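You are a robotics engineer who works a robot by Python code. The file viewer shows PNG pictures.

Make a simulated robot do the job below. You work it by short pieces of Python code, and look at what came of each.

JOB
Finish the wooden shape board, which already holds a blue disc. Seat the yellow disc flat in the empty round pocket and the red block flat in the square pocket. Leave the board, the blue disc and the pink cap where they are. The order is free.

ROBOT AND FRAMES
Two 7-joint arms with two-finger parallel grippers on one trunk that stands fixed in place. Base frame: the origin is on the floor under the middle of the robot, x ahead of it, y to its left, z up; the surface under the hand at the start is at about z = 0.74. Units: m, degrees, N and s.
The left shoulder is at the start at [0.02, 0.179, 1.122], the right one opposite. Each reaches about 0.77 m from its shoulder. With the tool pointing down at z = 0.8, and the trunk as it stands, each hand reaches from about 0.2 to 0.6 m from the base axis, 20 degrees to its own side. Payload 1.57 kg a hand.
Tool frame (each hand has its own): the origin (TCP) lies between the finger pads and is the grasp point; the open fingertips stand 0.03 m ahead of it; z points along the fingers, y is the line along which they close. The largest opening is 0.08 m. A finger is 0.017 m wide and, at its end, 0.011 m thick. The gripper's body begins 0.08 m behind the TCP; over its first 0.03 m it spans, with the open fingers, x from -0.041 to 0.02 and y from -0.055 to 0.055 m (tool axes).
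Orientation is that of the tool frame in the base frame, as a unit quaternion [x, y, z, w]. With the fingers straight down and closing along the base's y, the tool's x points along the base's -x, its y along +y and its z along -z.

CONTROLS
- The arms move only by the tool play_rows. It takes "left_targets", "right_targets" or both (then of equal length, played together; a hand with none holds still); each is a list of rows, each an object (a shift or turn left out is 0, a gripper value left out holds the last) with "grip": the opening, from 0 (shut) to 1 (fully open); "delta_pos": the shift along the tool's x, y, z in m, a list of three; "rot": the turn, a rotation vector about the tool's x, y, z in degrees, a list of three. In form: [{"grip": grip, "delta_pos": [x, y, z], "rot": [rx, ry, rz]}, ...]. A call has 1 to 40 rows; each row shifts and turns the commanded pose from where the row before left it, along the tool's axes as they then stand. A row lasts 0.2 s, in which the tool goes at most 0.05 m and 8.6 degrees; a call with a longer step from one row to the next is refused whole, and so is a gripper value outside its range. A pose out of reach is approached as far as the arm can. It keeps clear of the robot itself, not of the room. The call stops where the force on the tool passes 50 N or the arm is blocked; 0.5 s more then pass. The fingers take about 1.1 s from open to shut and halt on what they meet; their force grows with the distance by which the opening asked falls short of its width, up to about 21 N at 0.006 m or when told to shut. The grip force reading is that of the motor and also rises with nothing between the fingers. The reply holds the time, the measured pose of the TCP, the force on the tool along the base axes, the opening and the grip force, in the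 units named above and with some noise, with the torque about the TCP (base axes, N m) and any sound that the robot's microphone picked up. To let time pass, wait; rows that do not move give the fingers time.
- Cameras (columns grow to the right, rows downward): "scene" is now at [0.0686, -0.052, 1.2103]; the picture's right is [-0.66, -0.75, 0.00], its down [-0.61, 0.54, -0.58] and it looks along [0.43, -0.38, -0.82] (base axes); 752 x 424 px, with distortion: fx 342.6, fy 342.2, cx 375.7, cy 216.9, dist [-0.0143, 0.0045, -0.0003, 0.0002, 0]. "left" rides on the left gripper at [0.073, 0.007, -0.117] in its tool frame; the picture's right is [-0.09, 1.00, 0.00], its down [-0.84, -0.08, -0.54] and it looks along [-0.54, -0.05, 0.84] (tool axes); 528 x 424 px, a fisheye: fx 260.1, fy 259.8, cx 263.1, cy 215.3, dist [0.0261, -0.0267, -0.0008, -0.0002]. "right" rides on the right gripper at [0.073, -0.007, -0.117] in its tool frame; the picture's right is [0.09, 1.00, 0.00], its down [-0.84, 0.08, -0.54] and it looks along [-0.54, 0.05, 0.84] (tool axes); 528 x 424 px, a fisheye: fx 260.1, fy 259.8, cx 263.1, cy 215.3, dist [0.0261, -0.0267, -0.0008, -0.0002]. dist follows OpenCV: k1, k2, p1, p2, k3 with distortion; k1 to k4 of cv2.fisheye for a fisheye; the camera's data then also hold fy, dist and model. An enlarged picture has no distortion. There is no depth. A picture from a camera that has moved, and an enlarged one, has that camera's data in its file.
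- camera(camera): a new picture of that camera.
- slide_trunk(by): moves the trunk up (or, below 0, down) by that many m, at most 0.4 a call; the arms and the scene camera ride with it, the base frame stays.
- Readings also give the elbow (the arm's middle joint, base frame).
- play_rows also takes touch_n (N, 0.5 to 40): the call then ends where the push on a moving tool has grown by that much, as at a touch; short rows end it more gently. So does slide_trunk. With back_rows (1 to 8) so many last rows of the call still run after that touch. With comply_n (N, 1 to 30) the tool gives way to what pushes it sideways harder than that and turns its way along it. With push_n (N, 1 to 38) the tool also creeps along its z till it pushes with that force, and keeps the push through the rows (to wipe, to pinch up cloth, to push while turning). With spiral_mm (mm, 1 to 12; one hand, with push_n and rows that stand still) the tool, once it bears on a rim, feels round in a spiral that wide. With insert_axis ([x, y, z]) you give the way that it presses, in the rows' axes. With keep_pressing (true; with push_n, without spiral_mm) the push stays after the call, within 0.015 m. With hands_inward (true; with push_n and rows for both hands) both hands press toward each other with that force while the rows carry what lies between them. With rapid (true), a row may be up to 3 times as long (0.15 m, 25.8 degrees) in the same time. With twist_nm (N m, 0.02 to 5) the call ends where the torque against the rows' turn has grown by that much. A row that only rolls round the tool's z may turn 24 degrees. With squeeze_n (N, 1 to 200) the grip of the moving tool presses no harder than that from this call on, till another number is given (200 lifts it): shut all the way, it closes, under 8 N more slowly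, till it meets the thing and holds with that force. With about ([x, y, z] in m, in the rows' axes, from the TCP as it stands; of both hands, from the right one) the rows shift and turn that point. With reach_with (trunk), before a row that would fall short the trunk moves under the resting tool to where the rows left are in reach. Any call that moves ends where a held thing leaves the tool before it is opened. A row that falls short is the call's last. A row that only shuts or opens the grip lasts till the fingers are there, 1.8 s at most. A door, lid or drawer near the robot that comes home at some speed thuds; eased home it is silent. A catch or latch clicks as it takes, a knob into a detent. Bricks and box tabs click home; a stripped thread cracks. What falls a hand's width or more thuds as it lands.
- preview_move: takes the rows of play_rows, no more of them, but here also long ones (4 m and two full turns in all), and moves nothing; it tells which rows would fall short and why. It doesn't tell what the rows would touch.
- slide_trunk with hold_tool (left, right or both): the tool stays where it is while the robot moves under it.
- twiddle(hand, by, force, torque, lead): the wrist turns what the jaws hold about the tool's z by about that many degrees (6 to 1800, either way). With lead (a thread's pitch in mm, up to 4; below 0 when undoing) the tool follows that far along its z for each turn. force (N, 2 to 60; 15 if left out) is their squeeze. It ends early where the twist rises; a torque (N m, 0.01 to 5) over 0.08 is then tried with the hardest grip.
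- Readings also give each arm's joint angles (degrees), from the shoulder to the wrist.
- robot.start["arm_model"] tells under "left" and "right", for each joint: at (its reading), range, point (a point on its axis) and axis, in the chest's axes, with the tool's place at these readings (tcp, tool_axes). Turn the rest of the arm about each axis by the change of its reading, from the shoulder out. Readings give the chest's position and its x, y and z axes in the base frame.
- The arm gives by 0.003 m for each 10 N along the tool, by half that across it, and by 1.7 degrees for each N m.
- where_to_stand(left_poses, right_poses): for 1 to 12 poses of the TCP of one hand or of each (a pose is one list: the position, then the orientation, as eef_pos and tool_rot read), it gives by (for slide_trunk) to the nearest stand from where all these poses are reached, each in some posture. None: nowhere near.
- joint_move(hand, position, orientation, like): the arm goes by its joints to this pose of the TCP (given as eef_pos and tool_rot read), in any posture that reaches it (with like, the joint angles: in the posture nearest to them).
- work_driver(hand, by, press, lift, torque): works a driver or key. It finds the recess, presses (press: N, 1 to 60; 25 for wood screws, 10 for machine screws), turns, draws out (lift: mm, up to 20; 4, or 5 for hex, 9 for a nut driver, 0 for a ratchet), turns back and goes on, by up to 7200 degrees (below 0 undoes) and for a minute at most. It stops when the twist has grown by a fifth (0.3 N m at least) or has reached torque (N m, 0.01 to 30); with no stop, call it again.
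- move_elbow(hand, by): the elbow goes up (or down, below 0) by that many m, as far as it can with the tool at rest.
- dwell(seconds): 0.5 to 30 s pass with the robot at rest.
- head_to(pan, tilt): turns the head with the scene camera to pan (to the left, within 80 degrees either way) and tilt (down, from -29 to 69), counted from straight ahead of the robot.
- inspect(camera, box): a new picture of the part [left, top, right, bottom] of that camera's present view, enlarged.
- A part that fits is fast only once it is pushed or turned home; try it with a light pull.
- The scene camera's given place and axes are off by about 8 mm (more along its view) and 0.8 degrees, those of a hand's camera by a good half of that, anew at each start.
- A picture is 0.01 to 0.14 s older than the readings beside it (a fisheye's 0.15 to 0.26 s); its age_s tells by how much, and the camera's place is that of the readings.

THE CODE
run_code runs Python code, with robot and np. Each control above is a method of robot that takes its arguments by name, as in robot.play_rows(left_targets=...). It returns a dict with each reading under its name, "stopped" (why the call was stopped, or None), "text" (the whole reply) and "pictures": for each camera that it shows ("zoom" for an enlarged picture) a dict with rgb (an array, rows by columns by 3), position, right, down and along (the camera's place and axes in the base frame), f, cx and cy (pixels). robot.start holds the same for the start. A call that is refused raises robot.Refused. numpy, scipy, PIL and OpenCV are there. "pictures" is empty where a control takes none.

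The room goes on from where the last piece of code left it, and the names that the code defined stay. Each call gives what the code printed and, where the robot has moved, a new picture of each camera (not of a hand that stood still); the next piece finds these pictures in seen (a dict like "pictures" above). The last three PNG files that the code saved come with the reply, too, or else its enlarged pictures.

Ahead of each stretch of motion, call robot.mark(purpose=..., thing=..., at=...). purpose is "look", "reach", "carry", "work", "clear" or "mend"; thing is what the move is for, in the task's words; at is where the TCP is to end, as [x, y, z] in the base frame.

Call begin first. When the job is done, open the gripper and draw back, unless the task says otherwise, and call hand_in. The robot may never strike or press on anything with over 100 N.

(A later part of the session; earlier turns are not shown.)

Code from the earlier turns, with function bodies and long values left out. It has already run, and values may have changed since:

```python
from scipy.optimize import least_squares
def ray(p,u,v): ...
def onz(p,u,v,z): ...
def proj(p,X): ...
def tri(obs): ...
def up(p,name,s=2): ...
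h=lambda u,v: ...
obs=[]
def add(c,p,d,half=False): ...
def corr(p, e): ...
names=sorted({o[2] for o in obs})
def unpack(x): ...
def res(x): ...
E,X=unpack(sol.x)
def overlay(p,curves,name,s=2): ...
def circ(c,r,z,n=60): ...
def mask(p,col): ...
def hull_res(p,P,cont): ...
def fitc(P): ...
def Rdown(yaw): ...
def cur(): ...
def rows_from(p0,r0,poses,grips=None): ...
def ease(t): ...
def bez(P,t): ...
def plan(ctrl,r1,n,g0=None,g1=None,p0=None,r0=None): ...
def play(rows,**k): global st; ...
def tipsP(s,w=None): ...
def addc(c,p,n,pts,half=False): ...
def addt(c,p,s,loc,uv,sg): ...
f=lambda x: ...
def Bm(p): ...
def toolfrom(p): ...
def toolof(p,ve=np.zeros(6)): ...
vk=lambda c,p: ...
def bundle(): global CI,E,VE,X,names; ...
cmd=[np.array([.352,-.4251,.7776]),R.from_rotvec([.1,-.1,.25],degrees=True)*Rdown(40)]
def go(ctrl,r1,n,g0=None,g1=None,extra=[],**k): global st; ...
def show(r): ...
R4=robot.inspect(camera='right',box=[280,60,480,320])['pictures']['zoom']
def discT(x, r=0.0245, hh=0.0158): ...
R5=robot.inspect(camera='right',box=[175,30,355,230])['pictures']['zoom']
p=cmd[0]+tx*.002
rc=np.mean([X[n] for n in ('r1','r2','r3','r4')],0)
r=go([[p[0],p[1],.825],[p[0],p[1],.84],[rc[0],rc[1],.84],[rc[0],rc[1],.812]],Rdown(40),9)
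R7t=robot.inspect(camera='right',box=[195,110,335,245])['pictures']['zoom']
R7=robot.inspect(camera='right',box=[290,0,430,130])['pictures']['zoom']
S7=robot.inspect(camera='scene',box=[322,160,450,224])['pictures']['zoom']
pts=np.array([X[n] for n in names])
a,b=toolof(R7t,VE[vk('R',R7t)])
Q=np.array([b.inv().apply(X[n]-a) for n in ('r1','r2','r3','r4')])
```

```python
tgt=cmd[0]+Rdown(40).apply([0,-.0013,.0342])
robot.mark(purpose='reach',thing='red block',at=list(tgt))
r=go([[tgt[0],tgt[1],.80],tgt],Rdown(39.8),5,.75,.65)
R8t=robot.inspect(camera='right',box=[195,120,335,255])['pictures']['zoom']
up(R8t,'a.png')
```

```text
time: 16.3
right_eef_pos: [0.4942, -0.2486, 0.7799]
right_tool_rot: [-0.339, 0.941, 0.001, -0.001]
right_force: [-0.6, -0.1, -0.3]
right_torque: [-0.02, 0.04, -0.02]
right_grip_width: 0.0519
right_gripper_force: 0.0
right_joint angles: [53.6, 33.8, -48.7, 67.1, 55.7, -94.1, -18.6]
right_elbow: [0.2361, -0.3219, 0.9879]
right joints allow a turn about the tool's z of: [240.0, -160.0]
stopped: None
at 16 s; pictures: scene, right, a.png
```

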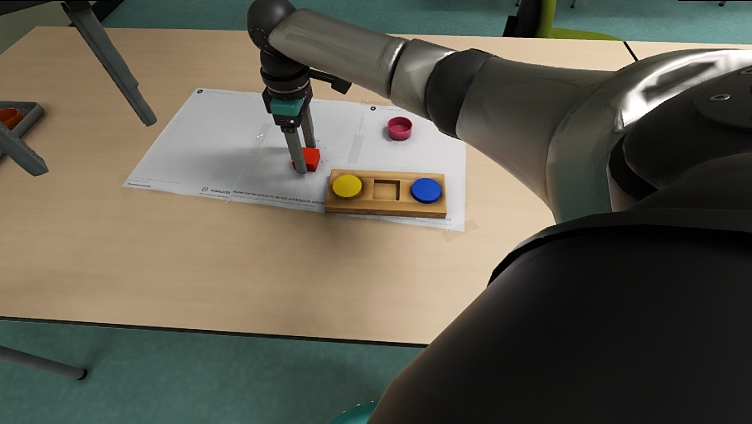

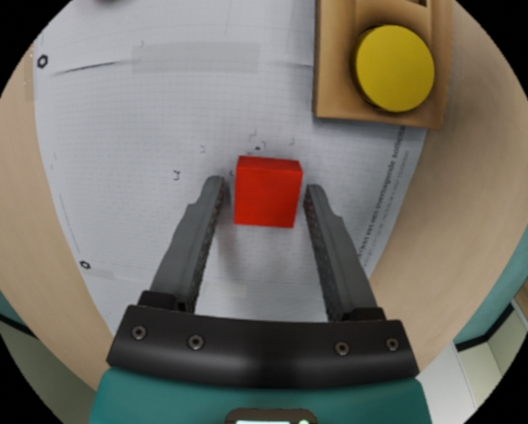

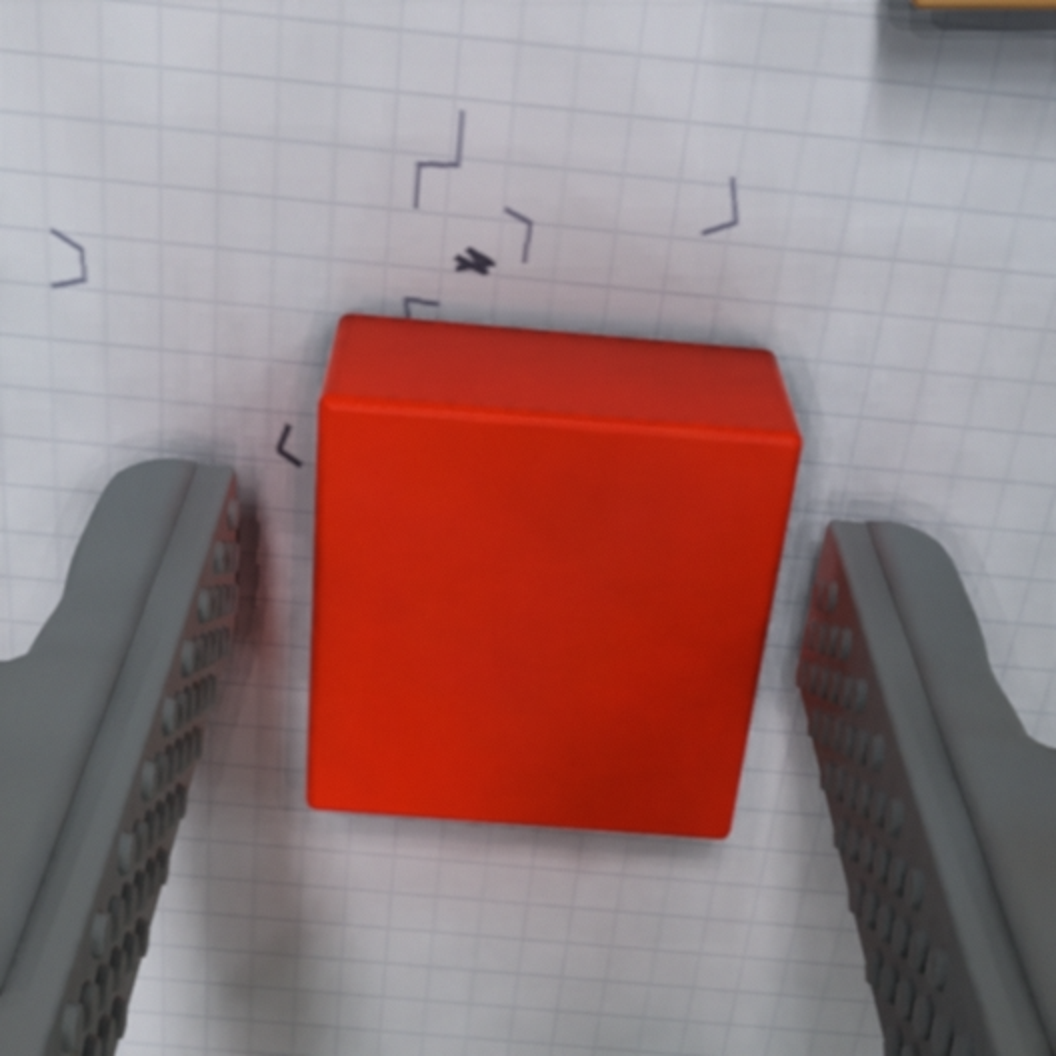

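```python
robot.mark(purpose='reach',thing='red block',at=list(cmd[0]))
r=robot.play_rows(right_targets=[{'grip':0.0}]);st=r;show(r)
sc=np.mean([X[n] for n in ('sq1','sq2','sq3','sq4')],0);print(sc)
if 0.035<r['right_grip_width']<0.042:
    c=sc[:2]+[-.001,-.0005];p=cmd[0]
    robot.mark(purpose='carry',thing='red block',at=[c[0],c[1],.787])
    r=go([[p[0],p[1],.83],[p[0],p[1],.84],[c[0],c[1],.84],[c[0],c[1],.83],[c[0],c[1],.8036]],Rdown(45.1),12)
    R9=robot.inspect(camera='right',box=[185,105,345,260])['pictures']['zoom']
    S9=robot.inspect(camera='scene',box=[345,160,430,220])['pictures']['zoom']
    pts=np.array([X[n] for n in names])
    overlay(corr(R9,E['R']),[pts],'a.png');overlay(corr(S9,E['S']),[pts],'b.png')
    a,b=toolof(R9);print(a,(b*Rdown(45).inv()).as_rotvec(degrees=True))
```

```text
time: 17.1
right_eef_pos: [0.4946, -0.2483, 0.78]
right_tool_rot: [-0.339, 0.941, 0.001, -0.001]
right_force: [0.1, 0.1, 0.1]
right_mean force: [-0.05, 0.0, -0.14]
right_torque: [-0.01, 0.01, 0.01]
right_grip_width: 0.0391
right_gripper_force: 20.7
right_joint angles: [53.7, 33.7, -48.7, 67.0, 55.6, -94.1, -18.6]
right_elbow: [0.2368, -0.3202, 0.9907]
right joints allow a turn about the tool's z of: [240.0, -160.0]
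stopped: None
[ 0.3384 -0.3043  0.7546]
time: 19.9
right_eef_pos: [0.3351, -0.3042, 0.8044]
right_tool_rot: [-0.381, 0.924, 0.0, 0.0]
right_force: [0.7, 0.4, 0.0]
right_torque: [0.01, 0.0, 0.02]
right_grip_width: 0.0391
right_gripper_force: 20.7
right_joint angles: [29.5, 67.1, -39.4, 113.2, 68.8, -90.9, -8.7]
right_elbow: [0.1034, -0.4409, 1.0229]
right joints allow a turn about the tool's z of: [190.0, -160.0]
stopped: None
[ 0.336  -0.3029  0.8026] [-0.1189  0.0107 -0.1008]
at 20 s; pictures: scene, right, a.png, b.png
```

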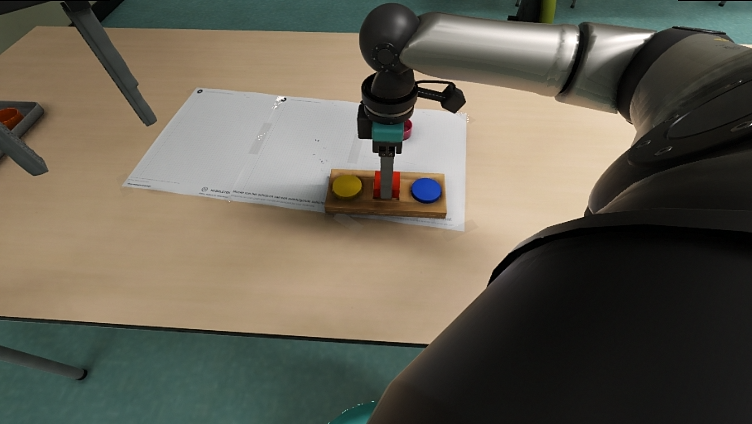

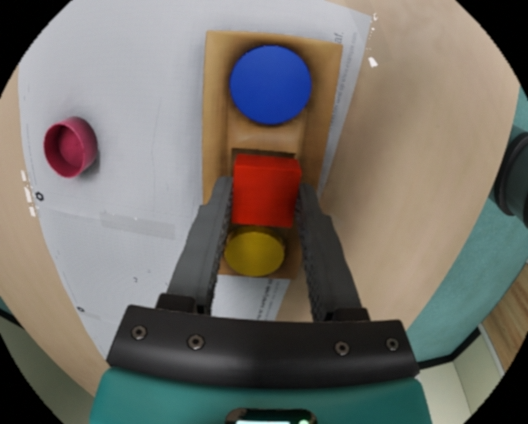

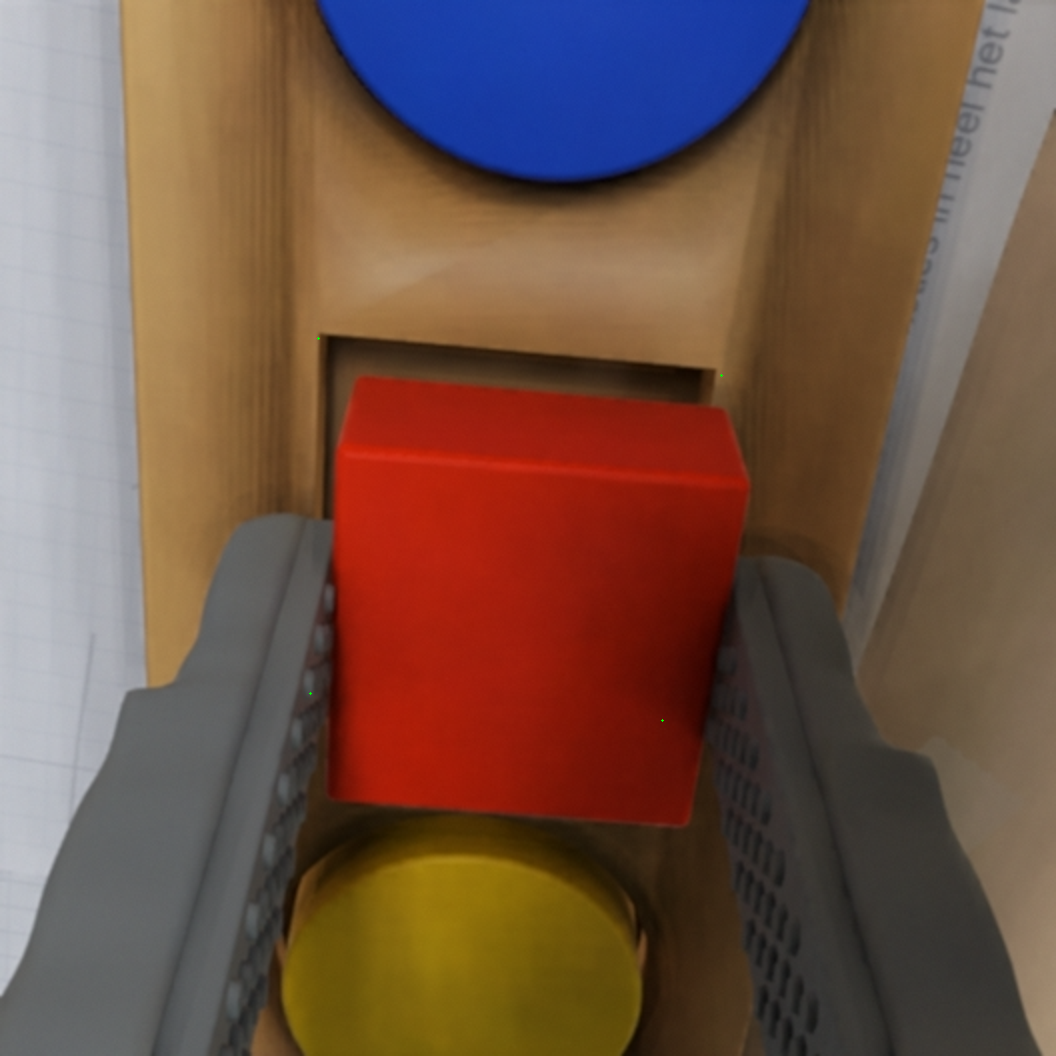

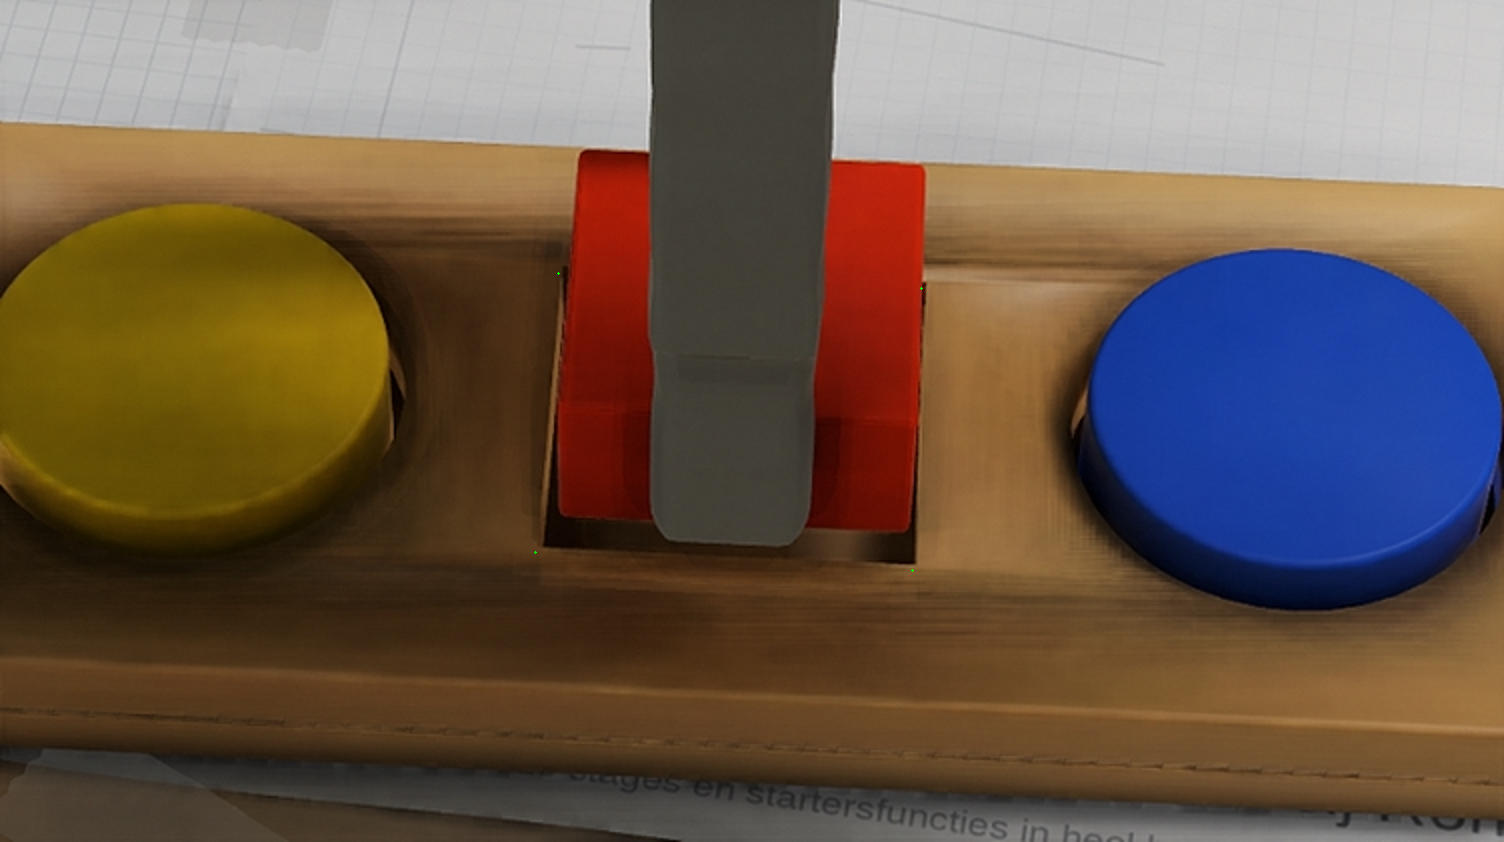

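```python
add('R',R9,dict(sq2=(319,334),sq3=(717,369)),True)
add('S',S9,dict(sq1=(564,267),sq2=(927,282),sq3=(915,564),sq4=(542,546)),True)
add('R',R9,dict(h2=(337,450),h3=(750,486),h4=(690,827),h1=(328,797),h2b=(357,376),h3b=(725,407)),True)
add('S',S9,dict(h1=(580,150),h2=(926,165),h3=(915,420),h4=(557,403),h3b=(909,533)),True)
obs[:]=[o for o in obs if o[2]!='h2b']
bundle()
Hc=np.mean([X[n] for n in ('h1','h2','h3','h4')],0);sc=np.mean([X[n] for n in ('sq1','sq2','sq3','sq4')],0)
print(Hc,sc,'offset in tool',Rdown(45).inv().apply(sc-Hc))
for u,v in [('h1','h2'),('h2','h3'),('h3','h4'),('h4','h1')]:
    d=X[v]-X[u];print(u,v,round(np.linalg.norm(d),4),round(np.degrees(np.arctan2(d[1],d[0])),1))
```

```text
106.32001053578037 344 {'S': array([-0.0033,  0.0058,  0.0031, -0.0028, -0.0085, -0.0011]), 'R': array([-0.0002, -0.0036, -0.0042, -0.0008, -0.0061, -0.0034]), 'L': array([-0.0031,  0.0004,  0.0037, -0.0075,  0.0027,  0.0012])} {'round': array([ 0.3852, -0.257 ,  0.026 ,  0.7543]), 'yel': array([ 0.3518, -0.4251,  0.0245,  0.7537]), 'yel2': array([ 0.384 , -0.3792,  0.0246,  0.7537])} tool res [ 0.4428 -0.0287 -0.9834 -0.4645  0.4722  0.1641  0.032  -0.1777  0.1855
 -0.7754  0.2438 -1.5071 -0.1134  0.388  -0.1956  0.6847]
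{('R', np.float64(0.23), np.float64(-0.3557), np.float64(1.0955)): array([ 0.    ,  0.0002,  0.0008,  0.0017,  0.0004, -0.0003]), ('R', np.float64(0.2893), np.float64(-0.3591), np.float64(0.9204)): array([ 0.0002,  0.0002, -0.0005, -0.0017, -0.0002,  0.0012]), ('R', np.float64(0.2991), np.float64(-0.4737), np.float64(0.9419)): array([-0.0003,  0.0003, -0.0001, -0.0025, -0.0011,  0.0009]), ('R', np.float64(0.3011), np.float64(-0.4782), np.float64(0.8952)): array([ 0.0005, -0.0006,  0.0003,  0.0025, -0.0014,  0.0001]), ('R', np.float64(0.3331), np.float64(-0.4321), np.float64(0.8953)): array([-0.0004, -0.0001, -0.0002, -0.0004, -0.0023,  0.0009]), ('R', np.float64(0.3364), np.float64(-0.3101), np.float64(0.9219)): array([ 0.0002, -0.0001,  0.001 , -0.0007,  0.0013, -0.0007]), ('R', np.float64(0.4435), np.float64(-0.2976), np.float64(0.9308)): array([ 0.0003,  0.0003, -0.0017, -0.0003,  0.0016, -0.0035]), ('S', np.float64(0.0685), np.float64(-0.052), np.float64(1.2109)): array([ 0.0001, -0.0001,  0.0002, -0.0002,  0.0007, -0.0001]), ('S', np.float64(0.0685), np.float64(-0.052), np.float64(1.2111)): array([-0.0001,  0.0001,  0.    , -0.0008, -0.0007, -0.0016]), ('S', np.float64(0.0686), np.float64(-0.052), np.float64(1.2103)): array([-0.0001,  0.0003, -0.0002,  0.0002, -0.0009,  0.0019]), ('S', np.float64(0.0686), np.float64(-0.052), np.float64(1.2109)): array([ 0.    , -0.0001,  0.    ,  0.0004, -0.0001, -0.0003])}
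bl [ 0.4389 -0.2632  0.7544]
br [ 0.2976 -0.4049  0.7544]
fl [ 0.3792 -0.2037  0.7544]
fr [ 0.2378 -0.3452  0.7544]
h1 [ 0.3647 -0.3022  0.7812]
h2 [ 0.3358 -0.331   0.7816]
h3 [ 0.3078 -0.303   0.782 ]
h3b [ 0.3078 -0.3032  0.7611]
h4 [ 0.3364 -0.2741  0.7821]
mark [ 0.4804 -0.2694  0.7374]
r1 [ 0.5232 -0.2487  0.7578]
r2 [ 0.4917 -0.2747  0.7585]
r2b [ 0.4918 -0.2745  0.738 ]
r3 [ 0.467  -0.2446  0.7574]
r3b [ 0.4669 -0.2445  0.738 ]
r4 [ 0.498  -0.2186  0.7576]
sq1 [ 0.37   -0.3039  0.7544]
sq2 [ 0.3381 -0.3358  0.7545]
sq3 [ 0.307  -0.3046  0.7545]
sq4 [ 0.3386 -0.273   0.7545]
[ 0.3362 -0.3026  0.7817] [ 0.3384 -0.3043  0.7545] offset in tool [-0.0004 -0.0029  0.0272]
h1 h2 0.0408 -135.0
h2 h3 0.0396 135.0
h3 h4 0.0406 45.3
h4 h1 0.0399 -44.8
at 20 s; pictures: none, as the robot has not moved
```

```python
d=Rdown(45).apply([-.0004,-.0028,0]);p=cmd[0]+d
robot.mark(purpose='carry',thing='red block',at=[p[0],p[1],.787])
poses=[(cmd[0]+d*.75+[0,0,-.0015],cmd[1]),(p+[0,0,-.004],cmd[1])]+[(p+[0,0,-z],cmd[1]) for z in (.007,.010,.013,.015,.0165,.018,.0195)]
r=robot.play_rows(right_targets=rows_from(cmd[0],cmd[1],poses),touch_n=3);st=r;show(r)
R10=robot.inspect(camera='right',box=[185,105,345,260])['pictures']['zoom']
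S10=robot.inspect(camera='scene',box=[345,160,430,220])['pictures']['zoom']
print(toolof(R10)[0]);up(R10,'a.png');up(S10,'b.png')
```

```text
time: 22.3
right_eef_pos: [0.3392, -0.3062, 0.7884]
right_tool_rot: [-0.381, 0.924, 0.0, 0.0]
right_force: [-0.1, 0.1, 0.8]
right_torque: [0.0, -0.01, -0.01]
right_grip_width: 0.0391
right_gripper_force: 20.8
right_joint angles: [28.5, 66.0, -40.3, 110.8, 67.1, -89.0, -10.1]
right_elbow: [0.103, -0.4371, 1.0157]
right joints allow a turn about the tool's z of: [200.0, -160.0]
stopped in row 9 (right hand): the force on the tool changed by as much as was asked; the commanded pose now lies on the row's line, as far along as the tool got
stopped: stopped in row 9 (right hand): the force on the tool changed by as much as was asked; the commanded pose now lies on the row's line, as far along as the tool got
[ 0.3385 -0.3071  0.7873]
at 22 s; pictures: scene, right, a.png, b.png
```

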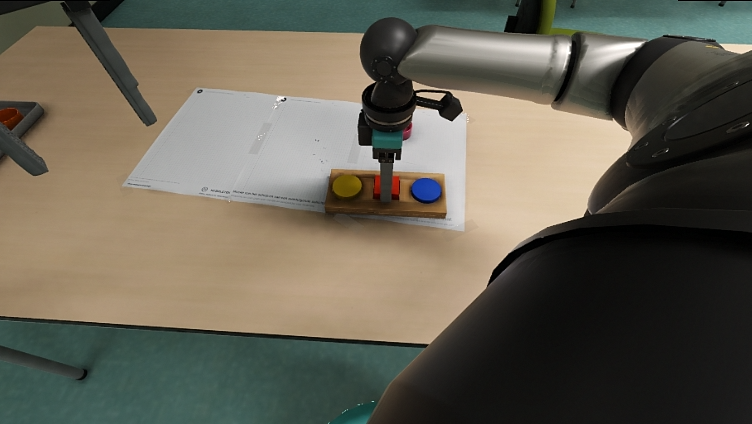

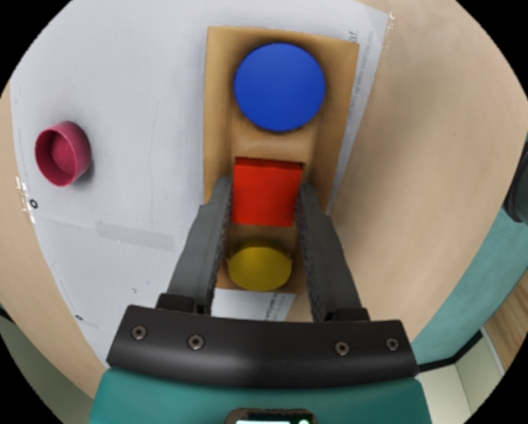

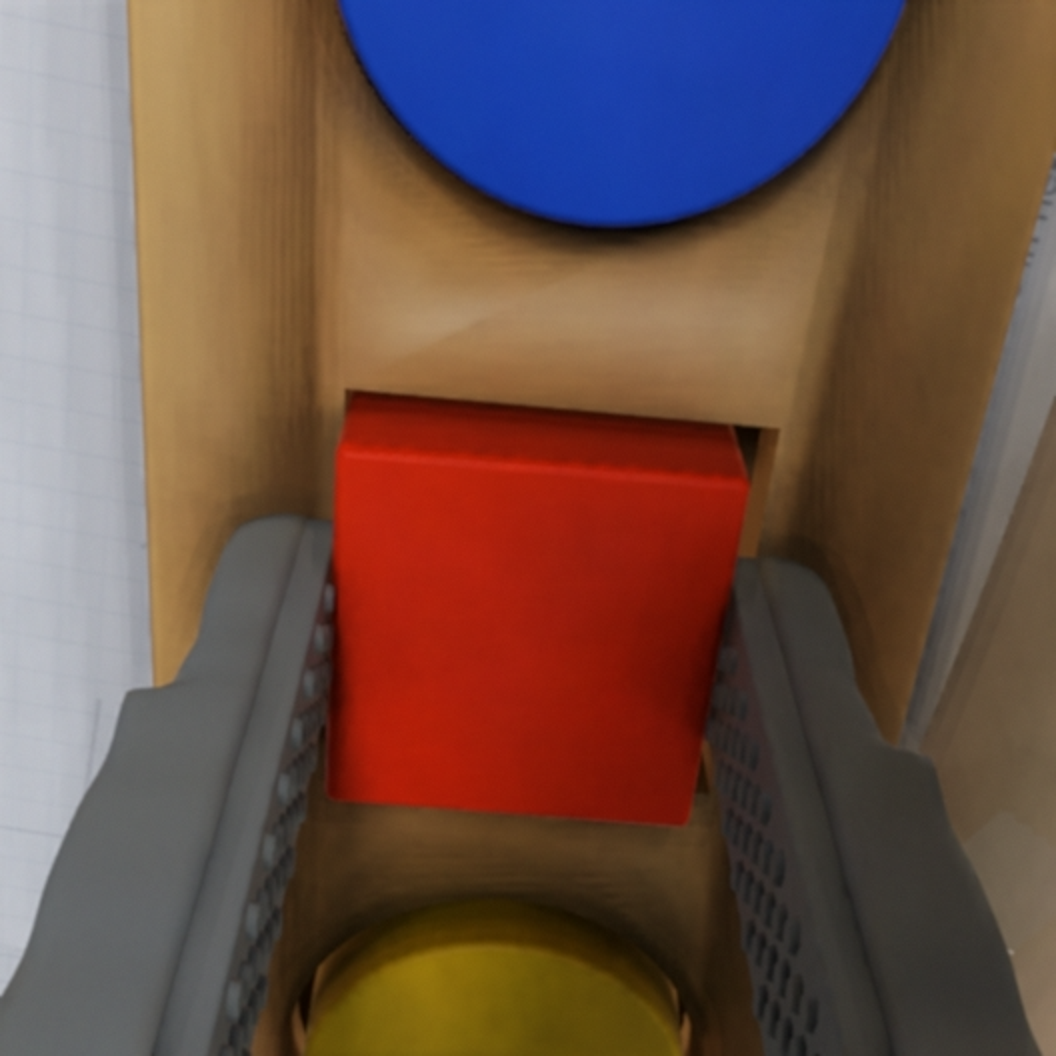

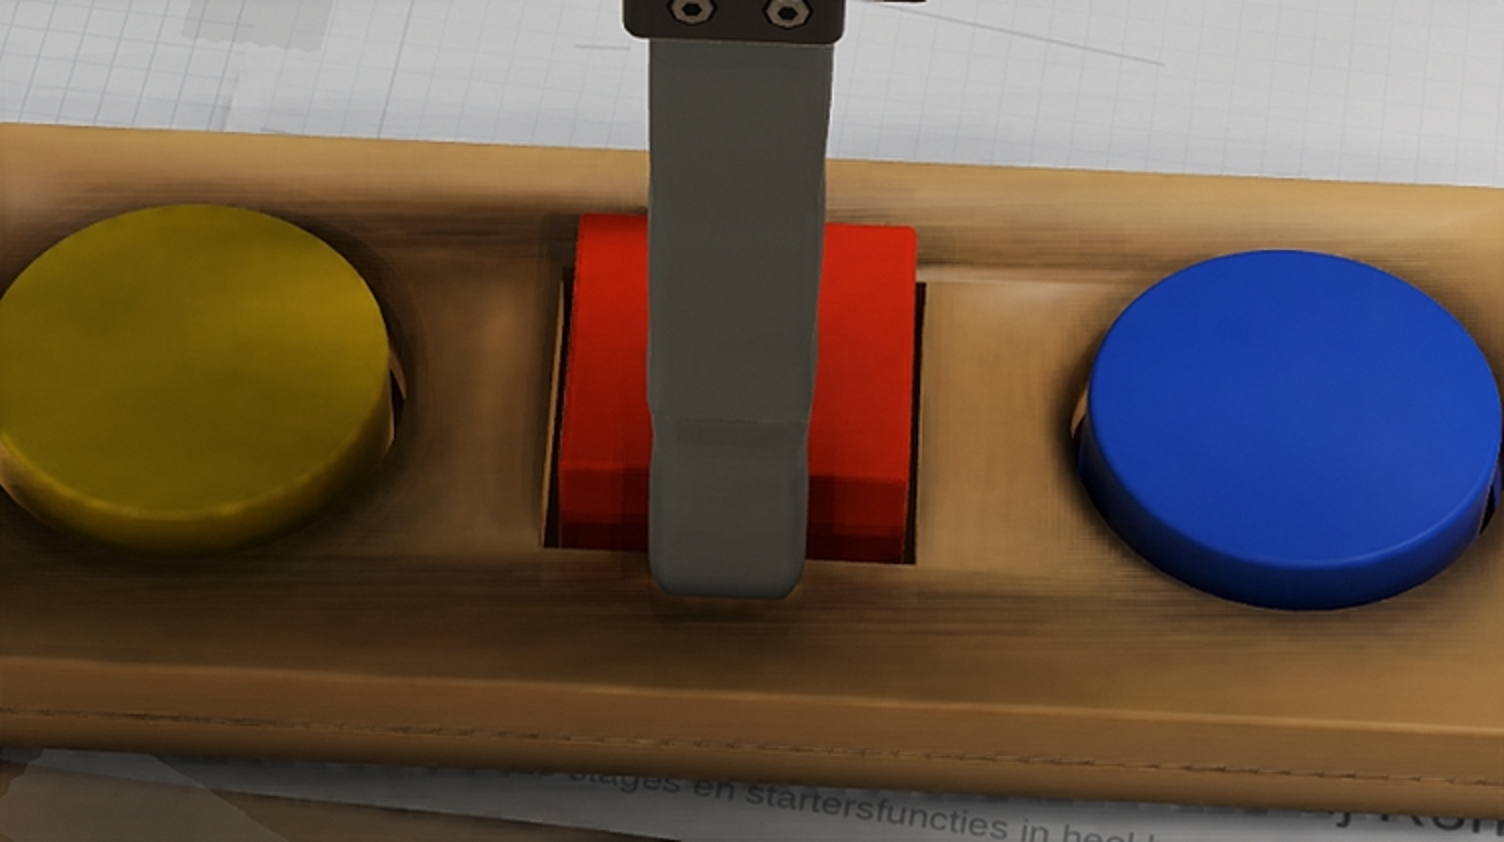

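```python
cmd[0]=np.array([p[0],p[1],.7868])
end=[p[0]-.005,p[1]-.025,.92]
robot.mark(purpose='clear',thing='red block',at=end)
r=robot.play_rows(right_targets=[{'grip':0.66}]);st=r;show(r)
r=go([[p[0],p[1],.87],end],cmd[1],7,.66,1.0)
R11=robot.inspect(camera='right',box=[215,60,375,220])['pictures']['zoom']
S11=robot.inspect(camera='scene',box=[322,160,450,224])['pictures']['zoom']
L11=robot.inspect(camera='left',box=[40,55,150,160])['pictures']['zoom']
up(R11,'a.png');up(S11,'b.png');up(L11,'c.png')
```

```text
time: 22.8
right_eef_pos: [0.3392, -0.3062, 0.7884]
right_tool_rot: [-0.381, 0.924, 0.0, 0.0]
right_force: [-0.3, 0.3, -0.4]
right_mean force: [-0.34, 0.05, 0.35]
right_torque: [0.01, -0.03, -0.04]
right_grip_width: 0.053
right_gripper_force: 0.1
right_joint angles: [28.5, 66.0, -40.3, 110.8, 67.1, -89.0, -10.1]
right_elbow: [0.103, -0.4371, 1.0157]
right joints allow a turn about the tool's z of: [200.0, -160.0]
stopped: None
time: 24.7
right_eef_pos: [0.3329, -0.332, 0.9213]
right_tool_rot: [-0.382, 0.924, 0.001, 0.001]
right_force: [-0.1, 0.9, -0.1]
right_torque: [-0.04, -0.01, 0.01]
right_grip_width: 0.0783
right_gripper_force: 0.1
right_joint angles: [40.7, 73.4, -31.0, 115.1, 83.1, -104.9, -11.0]
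right_elbow: [0.1031, -0.4554, 1.0664]
right joints allow a turn about the tool's z of: [180.0, -160.0]
stopped: None
at 25 s; pictures: scene, right, a.png, b.png, c.png
```

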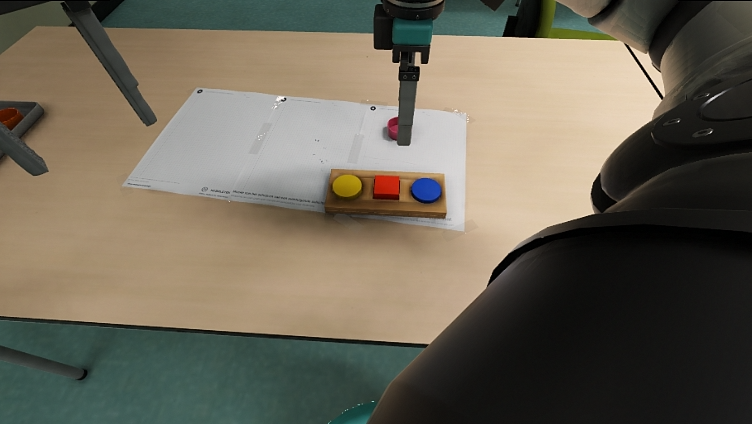

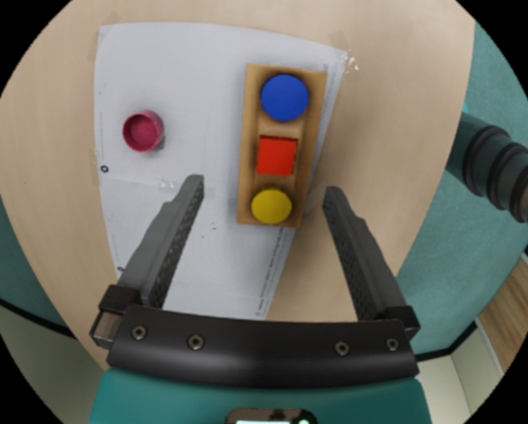

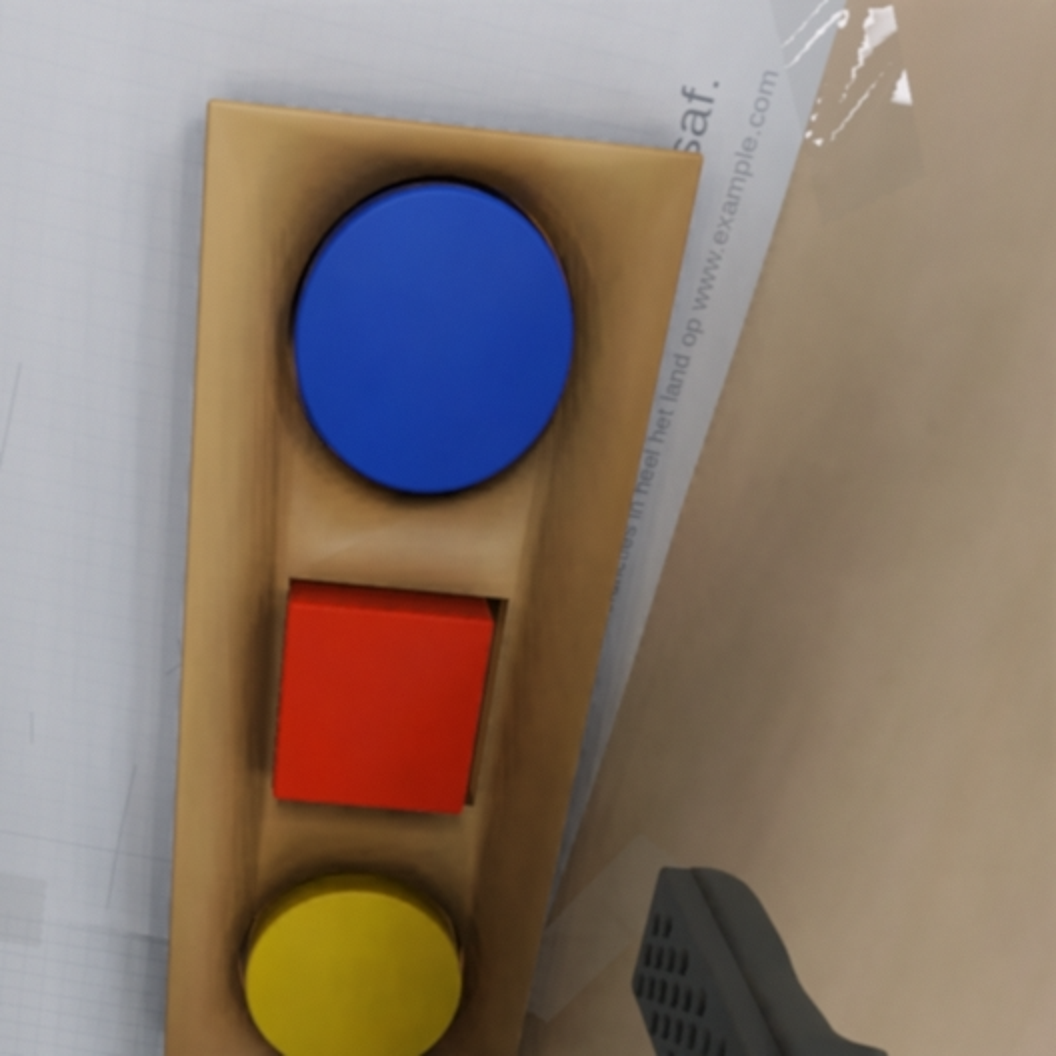

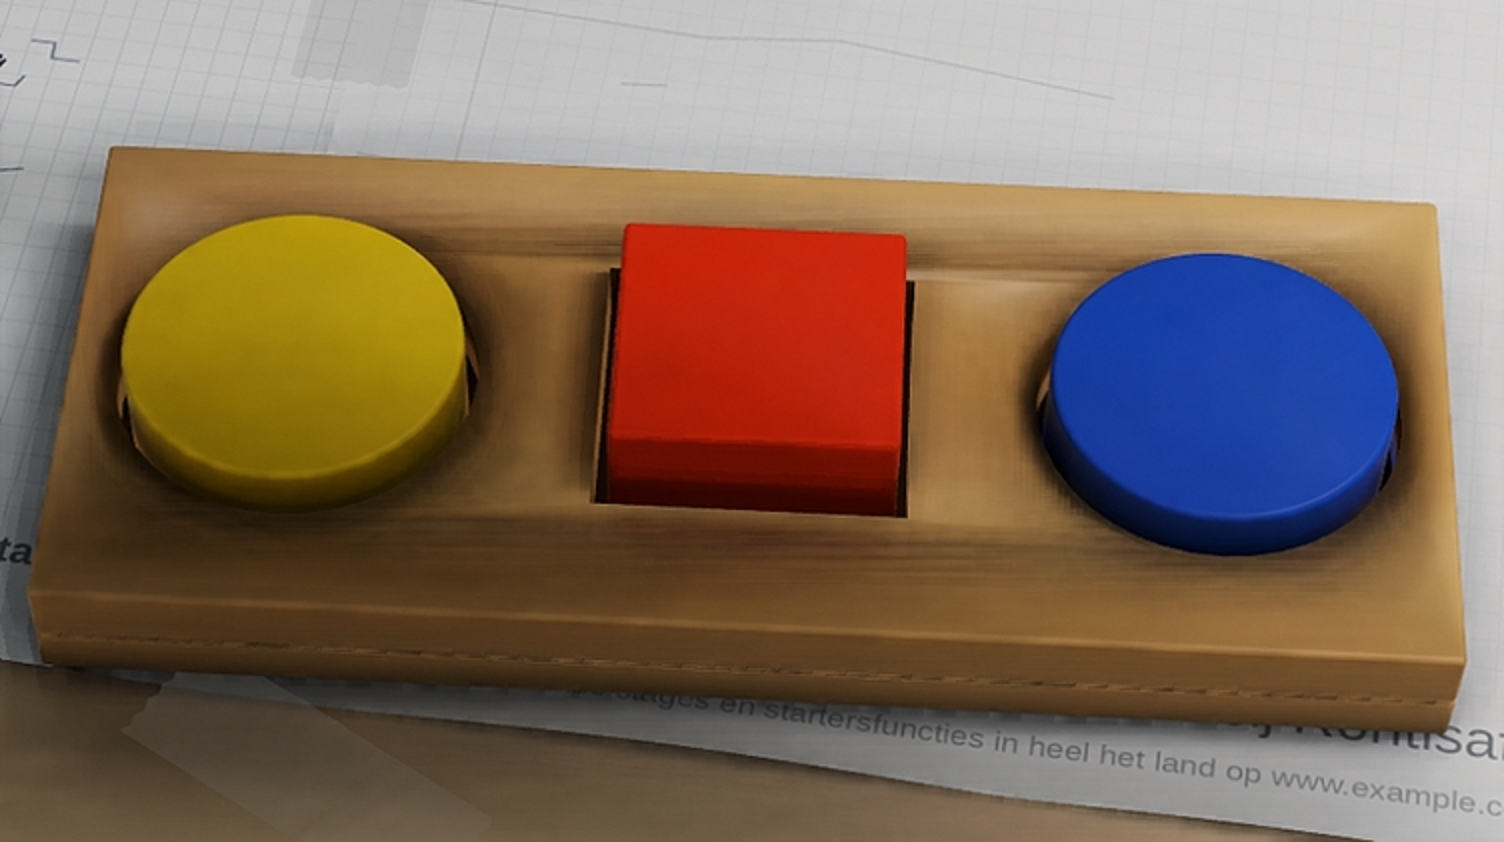

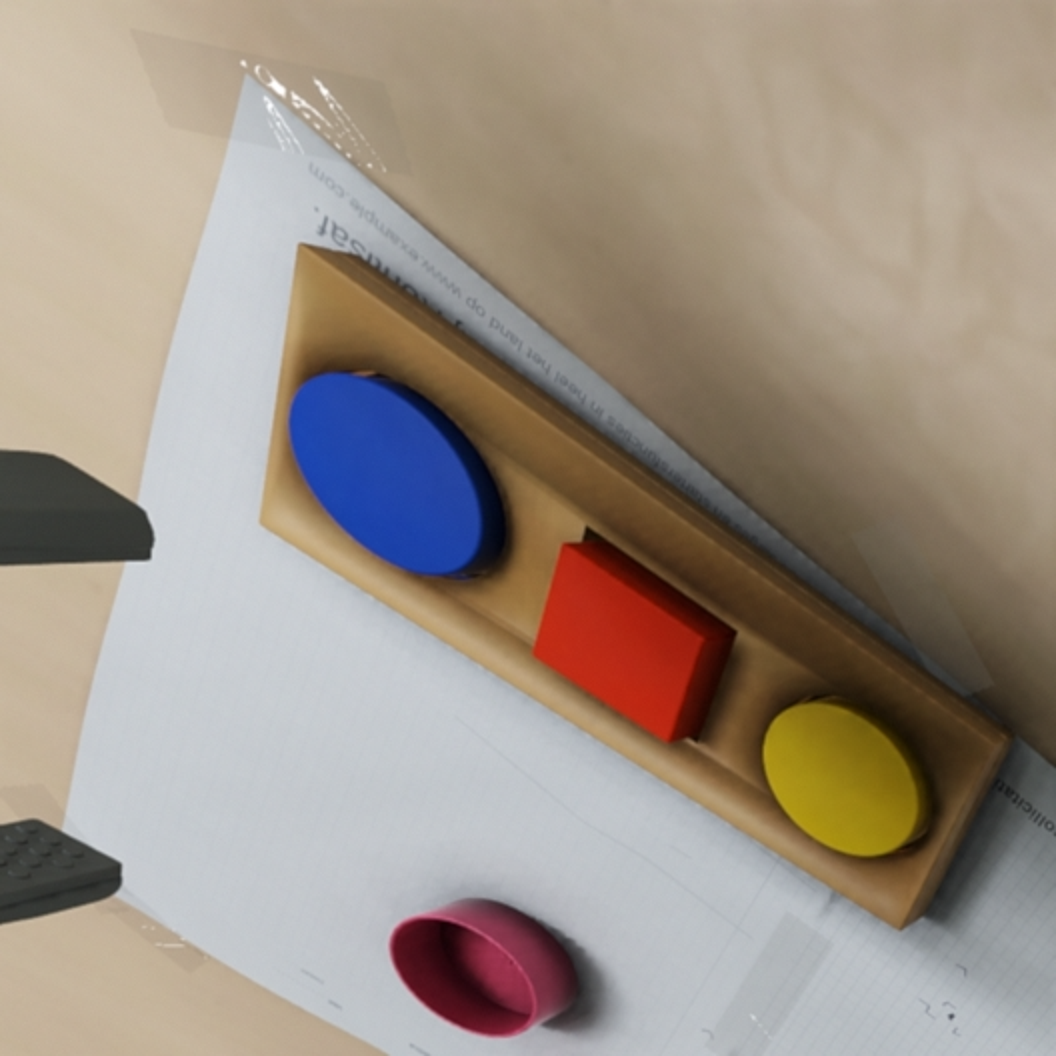

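```python
q=[corr(S11,E['S']),corr(R11,E['R']),corr(L11,E['L'])]
def T(*uv): return tri([(a,*h(*b)) for a,b in zip(q,uv)])[0]
print('rim',T((610,268),(273,790),(699,742)),T((915,281),(289,577),(552,647)),T((907,518),(510,599),(586,525)))
for n,uv in dict(c1=((625,223),(274,798),(669,743)),c2=((906,236),(286,609),(533,654)),c3=((899,447),(495,626),(563,543)),c4=((608,436),(461,815),(702,643))).items(): print(n,T(*uv))
for col in 'yb':
    vs=[q[0],q[2]];cs=[mask(a,col)[::4] for a in vs];x0=[.385,-.257,.0245,.761] if col=='y' else [.291,-.352,.0245,.761]
    s=least_squares(lambda x:np.concatenate([hull_res(a,np.r_[circ(x,x[2],x[3],120),circ(x,x[2],0.7545,120)],c) for a,c in zip(vs,cs)]),x0,diff_step=1e-4,loss='soft_l1',x_scale=1e-3);print(col,s.x)
```

```text
rim [ 0.3693 -0.3041  0.7548] [ 0.3375 -0.3365  0.7545] [ 0.3063 -0.3051  0.755 ]
c1 [ 0.3674 -0.3058  0.7653]
c2 [ 0.3389 -0.3346  0.7653]
c3 [ 0.3106 -0.3064  0.7662]
c4 [ 0.3396 -0.2782  0.7658]
y [ 0.3861 -0.258   0.0246  0.7605]
b [ 0.2911 -0.3527  0.0245  0.7608]
at 25 s; pictures: none, as the robot has not moved
```

Request:
hand_in()

```text
Handed in.
```

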